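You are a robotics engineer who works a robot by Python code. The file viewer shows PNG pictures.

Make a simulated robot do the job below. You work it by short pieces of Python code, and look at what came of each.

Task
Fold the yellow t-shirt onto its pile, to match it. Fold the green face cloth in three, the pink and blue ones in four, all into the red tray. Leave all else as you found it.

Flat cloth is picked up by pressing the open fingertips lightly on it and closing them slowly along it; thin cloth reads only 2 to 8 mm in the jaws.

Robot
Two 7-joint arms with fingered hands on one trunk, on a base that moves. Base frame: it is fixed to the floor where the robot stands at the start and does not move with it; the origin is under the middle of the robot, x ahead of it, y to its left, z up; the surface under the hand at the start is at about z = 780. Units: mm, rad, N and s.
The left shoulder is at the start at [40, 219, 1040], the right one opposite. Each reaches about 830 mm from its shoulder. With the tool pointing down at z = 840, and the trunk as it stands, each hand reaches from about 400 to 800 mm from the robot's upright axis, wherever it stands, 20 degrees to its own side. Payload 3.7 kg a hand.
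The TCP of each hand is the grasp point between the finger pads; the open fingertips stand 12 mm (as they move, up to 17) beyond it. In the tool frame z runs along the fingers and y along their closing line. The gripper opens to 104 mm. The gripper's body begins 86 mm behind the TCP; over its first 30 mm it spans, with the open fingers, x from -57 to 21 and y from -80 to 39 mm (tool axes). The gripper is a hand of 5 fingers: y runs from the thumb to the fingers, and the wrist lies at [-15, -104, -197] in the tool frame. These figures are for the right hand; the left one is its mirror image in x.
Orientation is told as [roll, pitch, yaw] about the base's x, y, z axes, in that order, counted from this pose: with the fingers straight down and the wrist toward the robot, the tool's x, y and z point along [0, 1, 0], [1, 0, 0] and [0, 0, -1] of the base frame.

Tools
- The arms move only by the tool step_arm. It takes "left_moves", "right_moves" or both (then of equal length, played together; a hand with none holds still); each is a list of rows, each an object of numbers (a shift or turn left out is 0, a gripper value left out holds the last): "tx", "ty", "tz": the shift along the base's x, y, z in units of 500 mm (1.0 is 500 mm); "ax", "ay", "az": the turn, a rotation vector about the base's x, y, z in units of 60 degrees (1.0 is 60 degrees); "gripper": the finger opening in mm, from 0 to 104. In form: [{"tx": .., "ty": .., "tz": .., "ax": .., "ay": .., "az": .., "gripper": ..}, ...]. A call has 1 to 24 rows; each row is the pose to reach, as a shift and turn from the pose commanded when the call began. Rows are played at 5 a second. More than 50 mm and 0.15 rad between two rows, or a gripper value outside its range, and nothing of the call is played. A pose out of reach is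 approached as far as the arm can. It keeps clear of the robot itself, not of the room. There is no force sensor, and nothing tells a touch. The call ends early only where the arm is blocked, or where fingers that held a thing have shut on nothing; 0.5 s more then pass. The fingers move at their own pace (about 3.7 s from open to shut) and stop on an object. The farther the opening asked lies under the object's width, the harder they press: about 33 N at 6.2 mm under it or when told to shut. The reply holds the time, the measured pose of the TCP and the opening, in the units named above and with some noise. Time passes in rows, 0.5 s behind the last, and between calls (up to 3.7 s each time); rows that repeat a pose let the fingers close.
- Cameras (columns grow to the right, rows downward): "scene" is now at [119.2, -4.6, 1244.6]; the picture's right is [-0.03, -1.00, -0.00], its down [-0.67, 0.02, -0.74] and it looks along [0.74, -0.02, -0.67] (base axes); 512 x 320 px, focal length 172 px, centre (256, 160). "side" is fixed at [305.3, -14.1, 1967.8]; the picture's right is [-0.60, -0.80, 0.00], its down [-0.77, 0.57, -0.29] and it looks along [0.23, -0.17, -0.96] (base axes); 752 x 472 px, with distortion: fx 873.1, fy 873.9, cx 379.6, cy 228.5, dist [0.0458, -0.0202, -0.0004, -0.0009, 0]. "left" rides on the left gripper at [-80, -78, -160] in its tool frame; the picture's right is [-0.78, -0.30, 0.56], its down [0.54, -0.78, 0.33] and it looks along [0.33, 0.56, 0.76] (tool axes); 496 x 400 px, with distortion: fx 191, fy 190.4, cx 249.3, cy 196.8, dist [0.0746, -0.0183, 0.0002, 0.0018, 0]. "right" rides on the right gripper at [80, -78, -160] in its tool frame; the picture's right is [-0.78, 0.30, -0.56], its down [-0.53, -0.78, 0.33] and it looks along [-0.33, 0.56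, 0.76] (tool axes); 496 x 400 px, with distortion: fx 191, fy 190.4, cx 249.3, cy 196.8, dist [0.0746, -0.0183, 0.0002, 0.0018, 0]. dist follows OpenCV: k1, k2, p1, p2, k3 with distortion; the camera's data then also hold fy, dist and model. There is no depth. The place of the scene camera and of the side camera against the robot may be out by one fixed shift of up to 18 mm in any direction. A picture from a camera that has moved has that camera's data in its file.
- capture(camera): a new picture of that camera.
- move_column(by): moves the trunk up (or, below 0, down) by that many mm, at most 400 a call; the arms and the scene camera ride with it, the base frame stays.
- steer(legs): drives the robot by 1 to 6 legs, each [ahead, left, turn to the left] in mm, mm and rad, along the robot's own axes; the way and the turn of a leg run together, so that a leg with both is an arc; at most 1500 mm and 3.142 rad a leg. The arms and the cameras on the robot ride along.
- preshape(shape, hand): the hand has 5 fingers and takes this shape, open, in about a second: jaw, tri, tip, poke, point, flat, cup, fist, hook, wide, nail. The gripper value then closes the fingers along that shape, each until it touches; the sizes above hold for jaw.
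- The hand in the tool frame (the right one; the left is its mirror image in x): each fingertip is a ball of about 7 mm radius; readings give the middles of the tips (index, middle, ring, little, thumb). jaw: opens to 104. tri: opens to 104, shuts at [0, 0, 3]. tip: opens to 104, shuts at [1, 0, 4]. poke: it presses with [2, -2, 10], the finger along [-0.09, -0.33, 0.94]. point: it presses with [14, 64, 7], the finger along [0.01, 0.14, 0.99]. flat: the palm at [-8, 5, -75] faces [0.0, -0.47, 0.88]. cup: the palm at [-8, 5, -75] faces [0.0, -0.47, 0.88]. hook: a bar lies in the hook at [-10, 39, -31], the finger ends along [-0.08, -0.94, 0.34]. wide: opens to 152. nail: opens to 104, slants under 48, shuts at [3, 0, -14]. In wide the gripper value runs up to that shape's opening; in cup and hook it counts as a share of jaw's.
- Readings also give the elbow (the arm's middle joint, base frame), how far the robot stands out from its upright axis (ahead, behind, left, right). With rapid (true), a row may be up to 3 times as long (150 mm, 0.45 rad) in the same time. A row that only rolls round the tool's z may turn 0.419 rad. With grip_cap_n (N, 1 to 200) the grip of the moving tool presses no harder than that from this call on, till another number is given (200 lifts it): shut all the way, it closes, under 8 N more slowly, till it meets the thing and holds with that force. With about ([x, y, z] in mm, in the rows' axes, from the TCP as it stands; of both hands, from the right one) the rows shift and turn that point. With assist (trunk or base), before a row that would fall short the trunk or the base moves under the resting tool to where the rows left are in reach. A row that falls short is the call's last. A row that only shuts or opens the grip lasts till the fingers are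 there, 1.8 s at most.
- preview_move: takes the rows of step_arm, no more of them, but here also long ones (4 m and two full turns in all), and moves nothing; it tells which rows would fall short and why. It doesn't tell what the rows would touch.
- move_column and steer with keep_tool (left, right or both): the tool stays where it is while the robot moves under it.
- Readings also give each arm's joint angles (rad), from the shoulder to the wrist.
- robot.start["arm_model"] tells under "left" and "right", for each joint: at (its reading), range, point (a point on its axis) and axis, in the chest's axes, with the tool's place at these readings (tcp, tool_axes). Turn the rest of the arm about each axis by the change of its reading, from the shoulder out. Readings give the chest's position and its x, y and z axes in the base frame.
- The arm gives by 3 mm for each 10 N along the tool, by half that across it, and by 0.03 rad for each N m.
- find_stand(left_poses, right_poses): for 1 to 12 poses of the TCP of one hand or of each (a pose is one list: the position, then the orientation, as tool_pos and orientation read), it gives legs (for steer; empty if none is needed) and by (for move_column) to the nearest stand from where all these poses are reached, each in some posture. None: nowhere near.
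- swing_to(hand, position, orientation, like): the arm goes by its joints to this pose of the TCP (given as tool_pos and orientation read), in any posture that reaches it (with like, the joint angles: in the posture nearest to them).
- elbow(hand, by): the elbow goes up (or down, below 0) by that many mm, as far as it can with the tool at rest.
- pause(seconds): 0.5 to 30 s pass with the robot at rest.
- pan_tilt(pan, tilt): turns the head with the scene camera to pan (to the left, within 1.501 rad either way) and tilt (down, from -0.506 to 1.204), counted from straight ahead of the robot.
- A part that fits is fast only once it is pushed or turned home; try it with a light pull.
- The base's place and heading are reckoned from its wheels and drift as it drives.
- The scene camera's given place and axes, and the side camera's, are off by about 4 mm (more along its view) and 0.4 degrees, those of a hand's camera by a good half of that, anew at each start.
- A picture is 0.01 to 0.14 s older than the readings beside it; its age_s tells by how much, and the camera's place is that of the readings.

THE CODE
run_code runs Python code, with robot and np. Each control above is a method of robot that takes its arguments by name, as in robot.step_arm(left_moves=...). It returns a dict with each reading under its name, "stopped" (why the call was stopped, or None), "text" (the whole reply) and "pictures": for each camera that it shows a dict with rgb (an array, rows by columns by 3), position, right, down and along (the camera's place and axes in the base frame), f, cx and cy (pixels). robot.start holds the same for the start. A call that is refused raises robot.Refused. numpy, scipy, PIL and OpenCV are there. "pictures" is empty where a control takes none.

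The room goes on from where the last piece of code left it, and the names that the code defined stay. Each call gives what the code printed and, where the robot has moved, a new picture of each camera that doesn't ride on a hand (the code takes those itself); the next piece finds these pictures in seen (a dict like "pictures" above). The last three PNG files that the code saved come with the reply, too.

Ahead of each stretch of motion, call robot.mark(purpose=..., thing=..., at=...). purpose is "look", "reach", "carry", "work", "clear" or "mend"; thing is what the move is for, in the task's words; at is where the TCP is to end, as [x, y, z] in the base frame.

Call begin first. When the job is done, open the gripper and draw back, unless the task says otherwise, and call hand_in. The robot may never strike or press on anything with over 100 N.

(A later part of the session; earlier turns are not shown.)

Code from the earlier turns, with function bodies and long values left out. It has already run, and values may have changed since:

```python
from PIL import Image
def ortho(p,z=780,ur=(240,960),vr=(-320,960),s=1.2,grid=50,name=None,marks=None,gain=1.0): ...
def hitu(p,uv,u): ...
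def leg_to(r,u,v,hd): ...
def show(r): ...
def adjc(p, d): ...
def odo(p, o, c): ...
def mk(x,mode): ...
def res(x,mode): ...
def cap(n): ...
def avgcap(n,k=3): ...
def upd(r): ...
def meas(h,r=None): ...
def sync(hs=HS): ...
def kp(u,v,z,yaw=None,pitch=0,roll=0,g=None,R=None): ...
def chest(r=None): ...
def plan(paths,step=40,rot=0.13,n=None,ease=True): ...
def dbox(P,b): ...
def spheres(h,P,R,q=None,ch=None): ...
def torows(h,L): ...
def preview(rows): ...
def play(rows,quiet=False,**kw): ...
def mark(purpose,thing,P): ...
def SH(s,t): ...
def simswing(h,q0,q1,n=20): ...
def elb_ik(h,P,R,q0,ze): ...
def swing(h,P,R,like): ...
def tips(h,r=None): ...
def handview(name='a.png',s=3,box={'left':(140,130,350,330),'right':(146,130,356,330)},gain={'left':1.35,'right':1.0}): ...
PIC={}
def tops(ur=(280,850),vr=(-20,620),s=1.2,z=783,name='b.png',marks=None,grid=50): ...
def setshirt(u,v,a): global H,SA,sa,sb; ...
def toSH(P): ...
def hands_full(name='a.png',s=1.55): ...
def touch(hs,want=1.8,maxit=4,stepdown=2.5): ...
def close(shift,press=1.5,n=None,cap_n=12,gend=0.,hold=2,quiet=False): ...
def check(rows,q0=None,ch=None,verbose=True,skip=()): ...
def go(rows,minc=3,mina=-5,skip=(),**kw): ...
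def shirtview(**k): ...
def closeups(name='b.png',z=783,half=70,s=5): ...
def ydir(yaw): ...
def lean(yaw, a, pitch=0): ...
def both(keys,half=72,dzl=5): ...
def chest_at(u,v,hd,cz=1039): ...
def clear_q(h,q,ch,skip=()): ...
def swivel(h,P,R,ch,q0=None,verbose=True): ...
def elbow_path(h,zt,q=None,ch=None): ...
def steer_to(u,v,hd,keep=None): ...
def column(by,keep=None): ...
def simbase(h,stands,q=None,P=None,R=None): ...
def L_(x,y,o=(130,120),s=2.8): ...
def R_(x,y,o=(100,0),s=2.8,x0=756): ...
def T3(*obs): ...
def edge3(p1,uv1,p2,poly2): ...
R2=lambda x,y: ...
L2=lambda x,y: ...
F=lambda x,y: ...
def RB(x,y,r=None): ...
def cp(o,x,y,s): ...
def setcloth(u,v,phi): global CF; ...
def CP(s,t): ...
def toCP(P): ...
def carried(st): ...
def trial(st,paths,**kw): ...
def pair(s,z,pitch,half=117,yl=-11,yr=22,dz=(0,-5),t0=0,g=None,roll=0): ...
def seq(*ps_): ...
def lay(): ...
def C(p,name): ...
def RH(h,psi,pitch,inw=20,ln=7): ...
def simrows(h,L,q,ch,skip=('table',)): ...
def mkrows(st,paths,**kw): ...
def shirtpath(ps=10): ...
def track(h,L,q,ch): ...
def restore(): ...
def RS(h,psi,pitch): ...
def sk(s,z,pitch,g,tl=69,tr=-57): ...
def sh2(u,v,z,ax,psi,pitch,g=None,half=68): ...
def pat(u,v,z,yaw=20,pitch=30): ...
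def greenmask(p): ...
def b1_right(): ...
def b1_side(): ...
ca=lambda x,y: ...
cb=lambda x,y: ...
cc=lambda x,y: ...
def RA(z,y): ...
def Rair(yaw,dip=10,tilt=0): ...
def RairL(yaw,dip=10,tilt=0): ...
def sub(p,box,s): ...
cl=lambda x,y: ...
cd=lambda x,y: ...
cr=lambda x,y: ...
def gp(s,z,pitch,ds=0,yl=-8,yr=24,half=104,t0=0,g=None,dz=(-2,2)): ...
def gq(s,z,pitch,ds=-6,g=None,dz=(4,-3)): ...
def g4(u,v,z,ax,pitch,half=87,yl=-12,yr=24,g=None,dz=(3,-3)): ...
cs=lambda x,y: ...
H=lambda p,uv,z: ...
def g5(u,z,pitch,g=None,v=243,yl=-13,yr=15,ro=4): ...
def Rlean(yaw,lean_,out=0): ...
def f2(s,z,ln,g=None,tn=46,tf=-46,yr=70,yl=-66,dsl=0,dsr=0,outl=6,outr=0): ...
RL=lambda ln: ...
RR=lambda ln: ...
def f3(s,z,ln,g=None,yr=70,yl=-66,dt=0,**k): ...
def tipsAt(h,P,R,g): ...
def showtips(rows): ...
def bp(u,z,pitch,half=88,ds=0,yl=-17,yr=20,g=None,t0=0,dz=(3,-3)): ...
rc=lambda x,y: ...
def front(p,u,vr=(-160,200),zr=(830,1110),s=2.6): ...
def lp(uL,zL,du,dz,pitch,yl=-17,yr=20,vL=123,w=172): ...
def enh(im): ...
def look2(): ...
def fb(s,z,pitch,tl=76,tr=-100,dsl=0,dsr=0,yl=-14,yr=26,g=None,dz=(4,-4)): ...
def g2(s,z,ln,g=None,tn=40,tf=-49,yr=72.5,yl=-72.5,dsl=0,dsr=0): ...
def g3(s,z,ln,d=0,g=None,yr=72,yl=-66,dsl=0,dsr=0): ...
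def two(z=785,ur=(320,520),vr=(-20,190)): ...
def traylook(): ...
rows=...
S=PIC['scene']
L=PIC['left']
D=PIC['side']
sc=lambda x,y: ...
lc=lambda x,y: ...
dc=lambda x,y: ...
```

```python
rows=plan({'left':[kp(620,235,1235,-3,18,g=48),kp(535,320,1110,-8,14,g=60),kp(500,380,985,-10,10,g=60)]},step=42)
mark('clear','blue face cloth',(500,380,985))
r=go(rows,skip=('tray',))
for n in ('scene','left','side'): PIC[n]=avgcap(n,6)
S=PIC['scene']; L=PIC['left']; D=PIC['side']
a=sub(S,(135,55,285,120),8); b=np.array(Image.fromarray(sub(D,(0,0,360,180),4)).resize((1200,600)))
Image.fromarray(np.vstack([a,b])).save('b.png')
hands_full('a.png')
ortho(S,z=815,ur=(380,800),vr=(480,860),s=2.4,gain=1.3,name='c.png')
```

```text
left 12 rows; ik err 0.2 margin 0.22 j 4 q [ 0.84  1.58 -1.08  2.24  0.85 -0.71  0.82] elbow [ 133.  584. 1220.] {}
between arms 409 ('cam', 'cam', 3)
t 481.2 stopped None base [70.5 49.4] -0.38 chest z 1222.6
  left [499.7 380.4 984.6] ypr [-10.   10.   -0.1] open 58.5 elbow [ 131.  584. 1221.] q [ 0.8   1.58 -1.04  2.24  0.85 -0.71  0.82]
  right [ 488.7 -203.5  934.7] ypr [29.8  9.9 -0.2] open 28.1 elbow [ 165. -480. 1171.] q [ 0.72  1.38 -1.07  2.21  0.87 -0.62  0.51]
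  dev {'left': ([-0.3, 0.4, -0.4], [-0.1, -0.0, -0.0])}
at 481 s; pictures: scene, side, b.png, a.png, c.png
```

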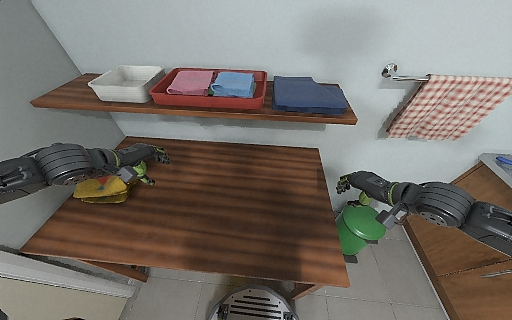

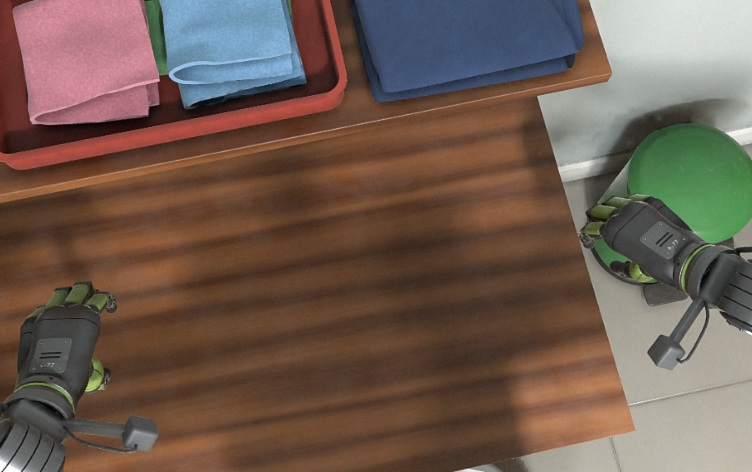

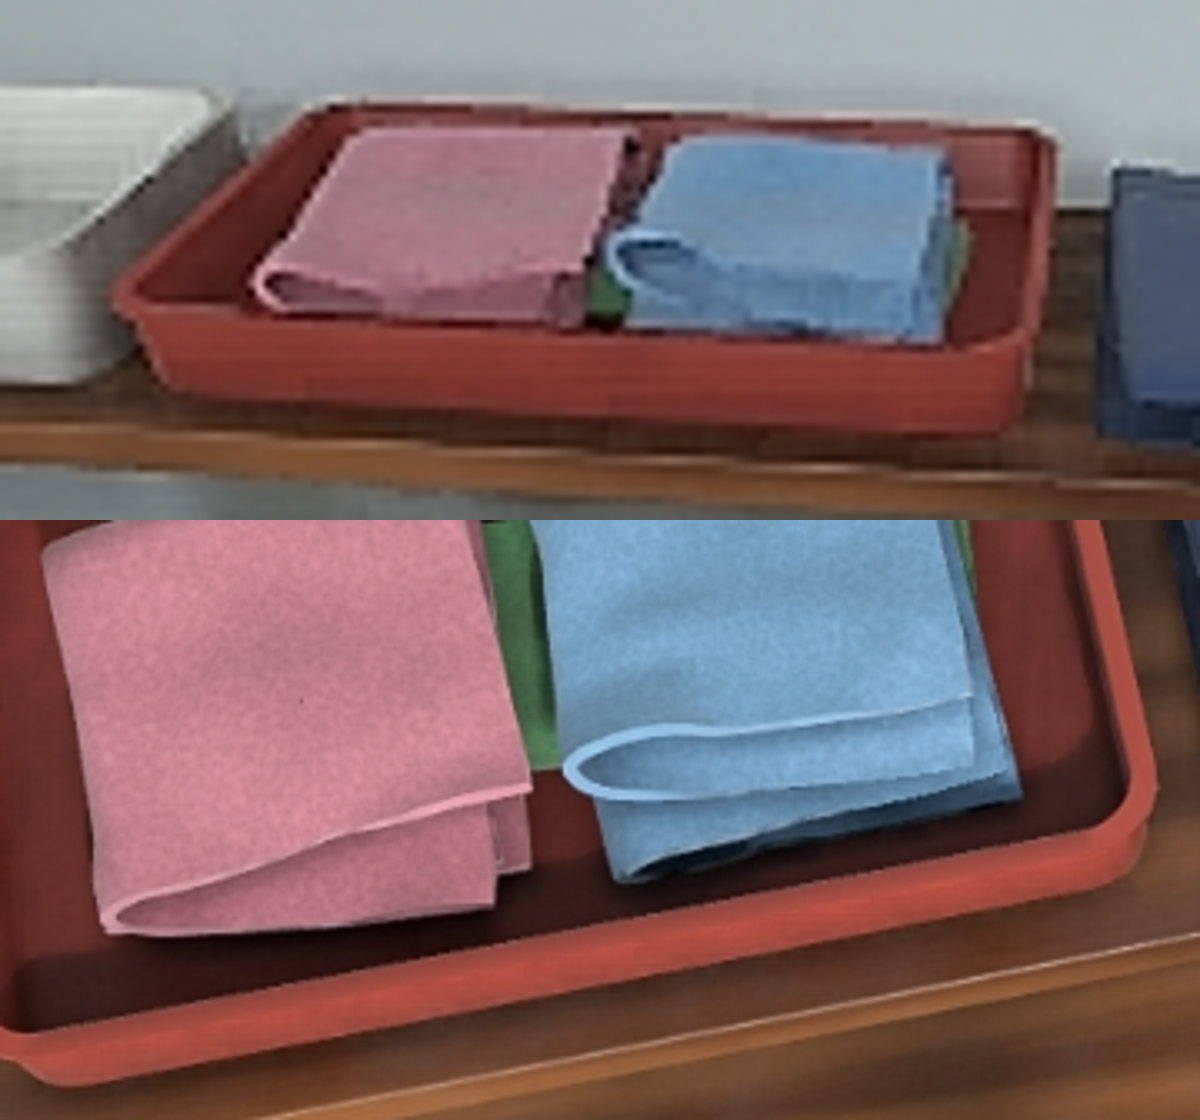

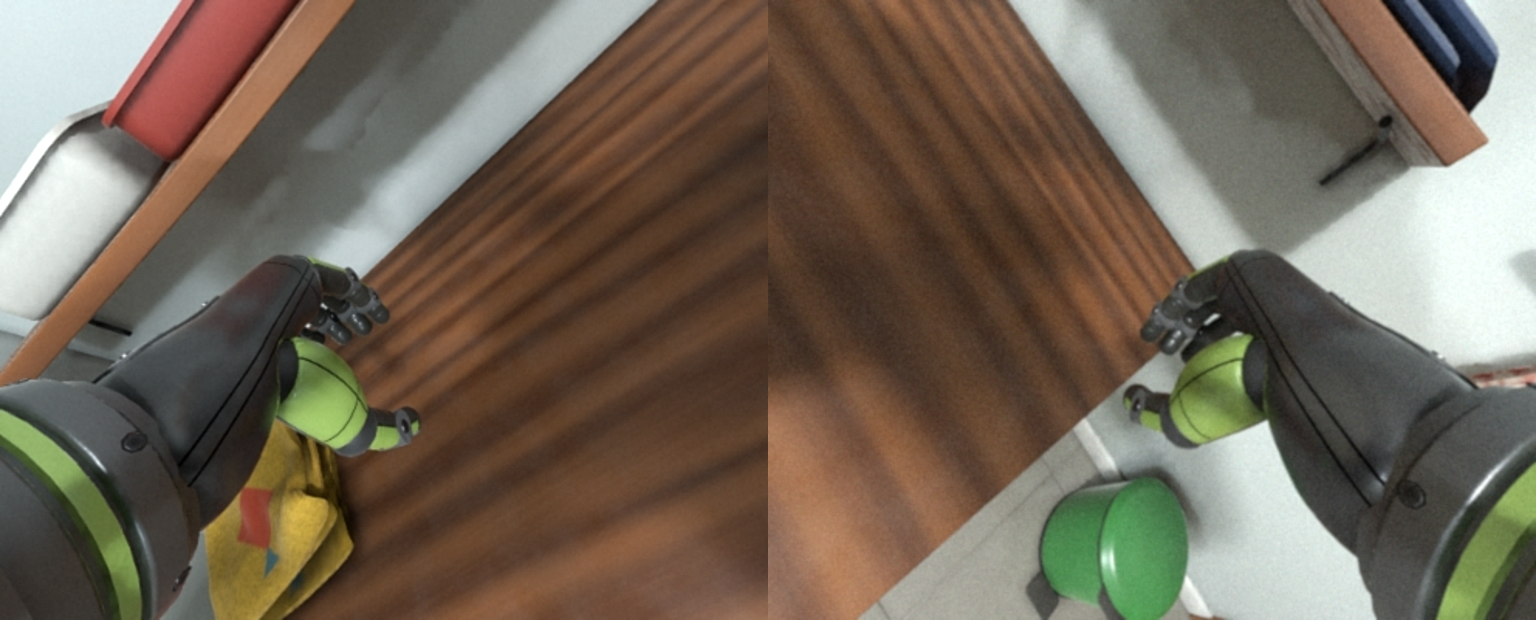

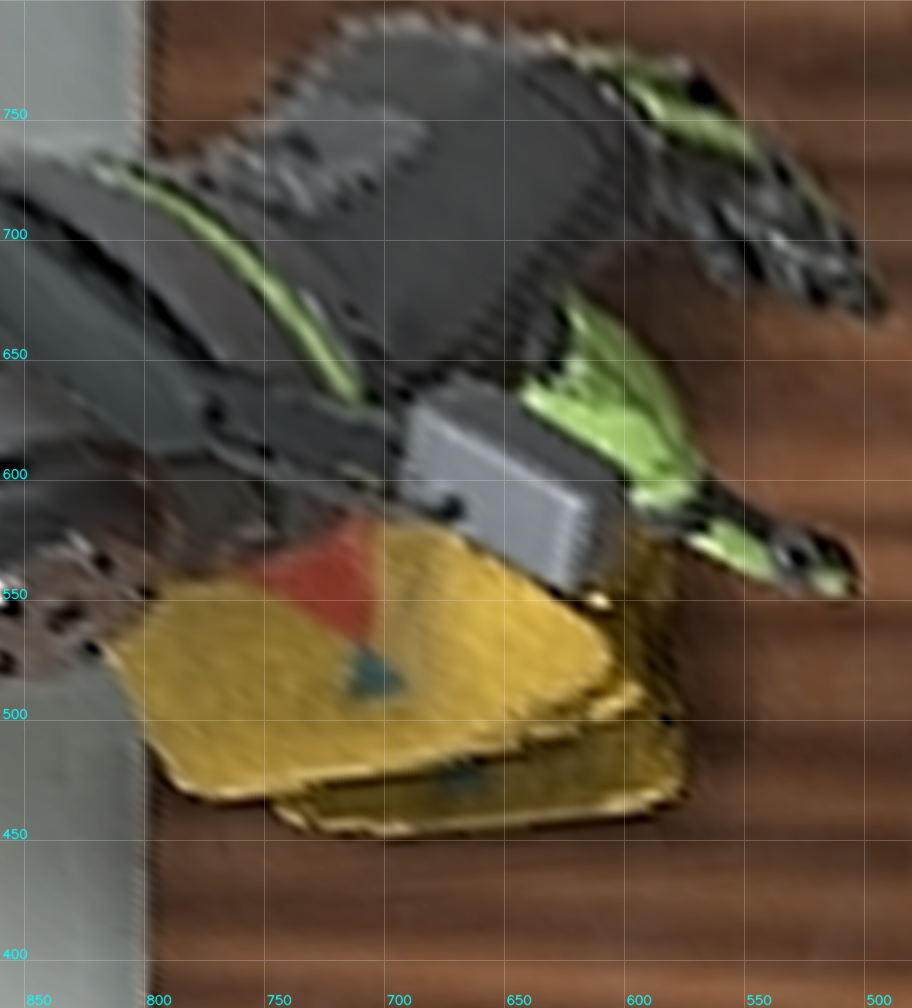

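```python
s0=robot.start['pictures']['side']['rgb']; s1=D['rgb']
Image.fromarray(np.hstack([s0,s1])).save('a.png')
c0=robot.start['pictures']['scene']['rgb']
Image.fromarray(np.hstack([np.array(Image.fromarray(c0).resize((768,480))),np.array(Image.fromarray(S['rgb']).resize((768,480)))])).save('b.png')
```

```text
at 481 s; pictures: a.png, b.png
```

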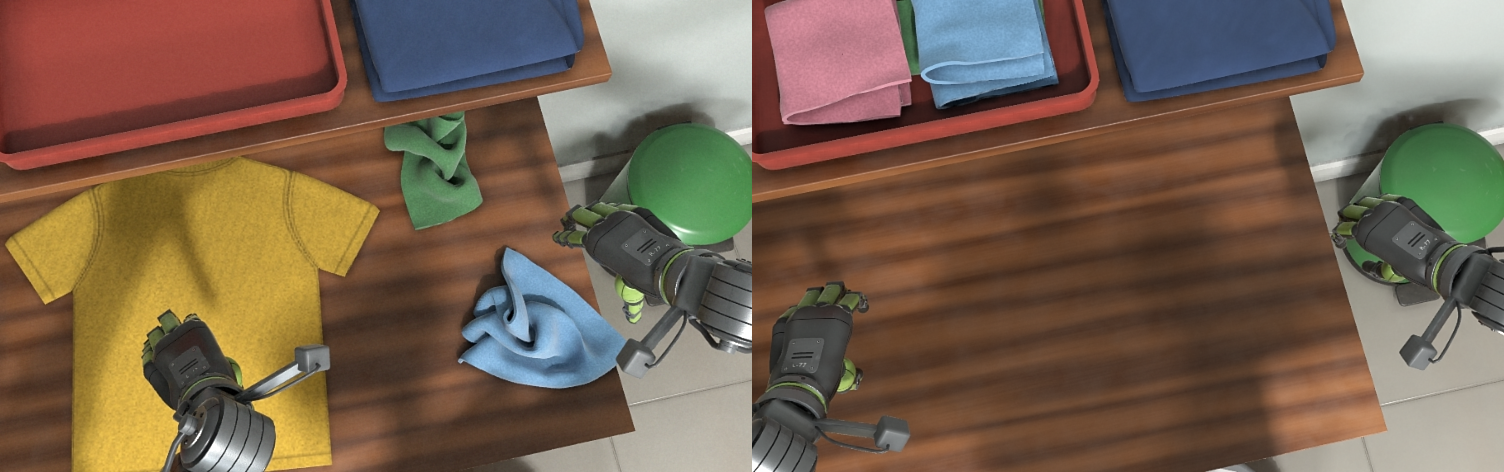

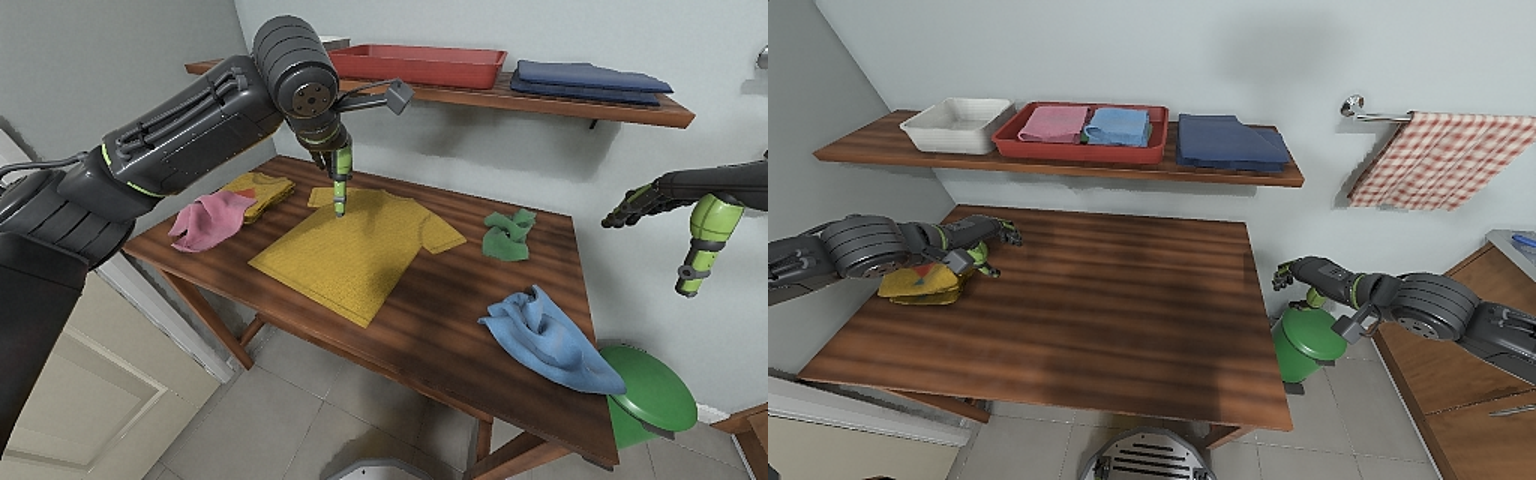

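Request:
hand_in()

```text
Handed in.
```

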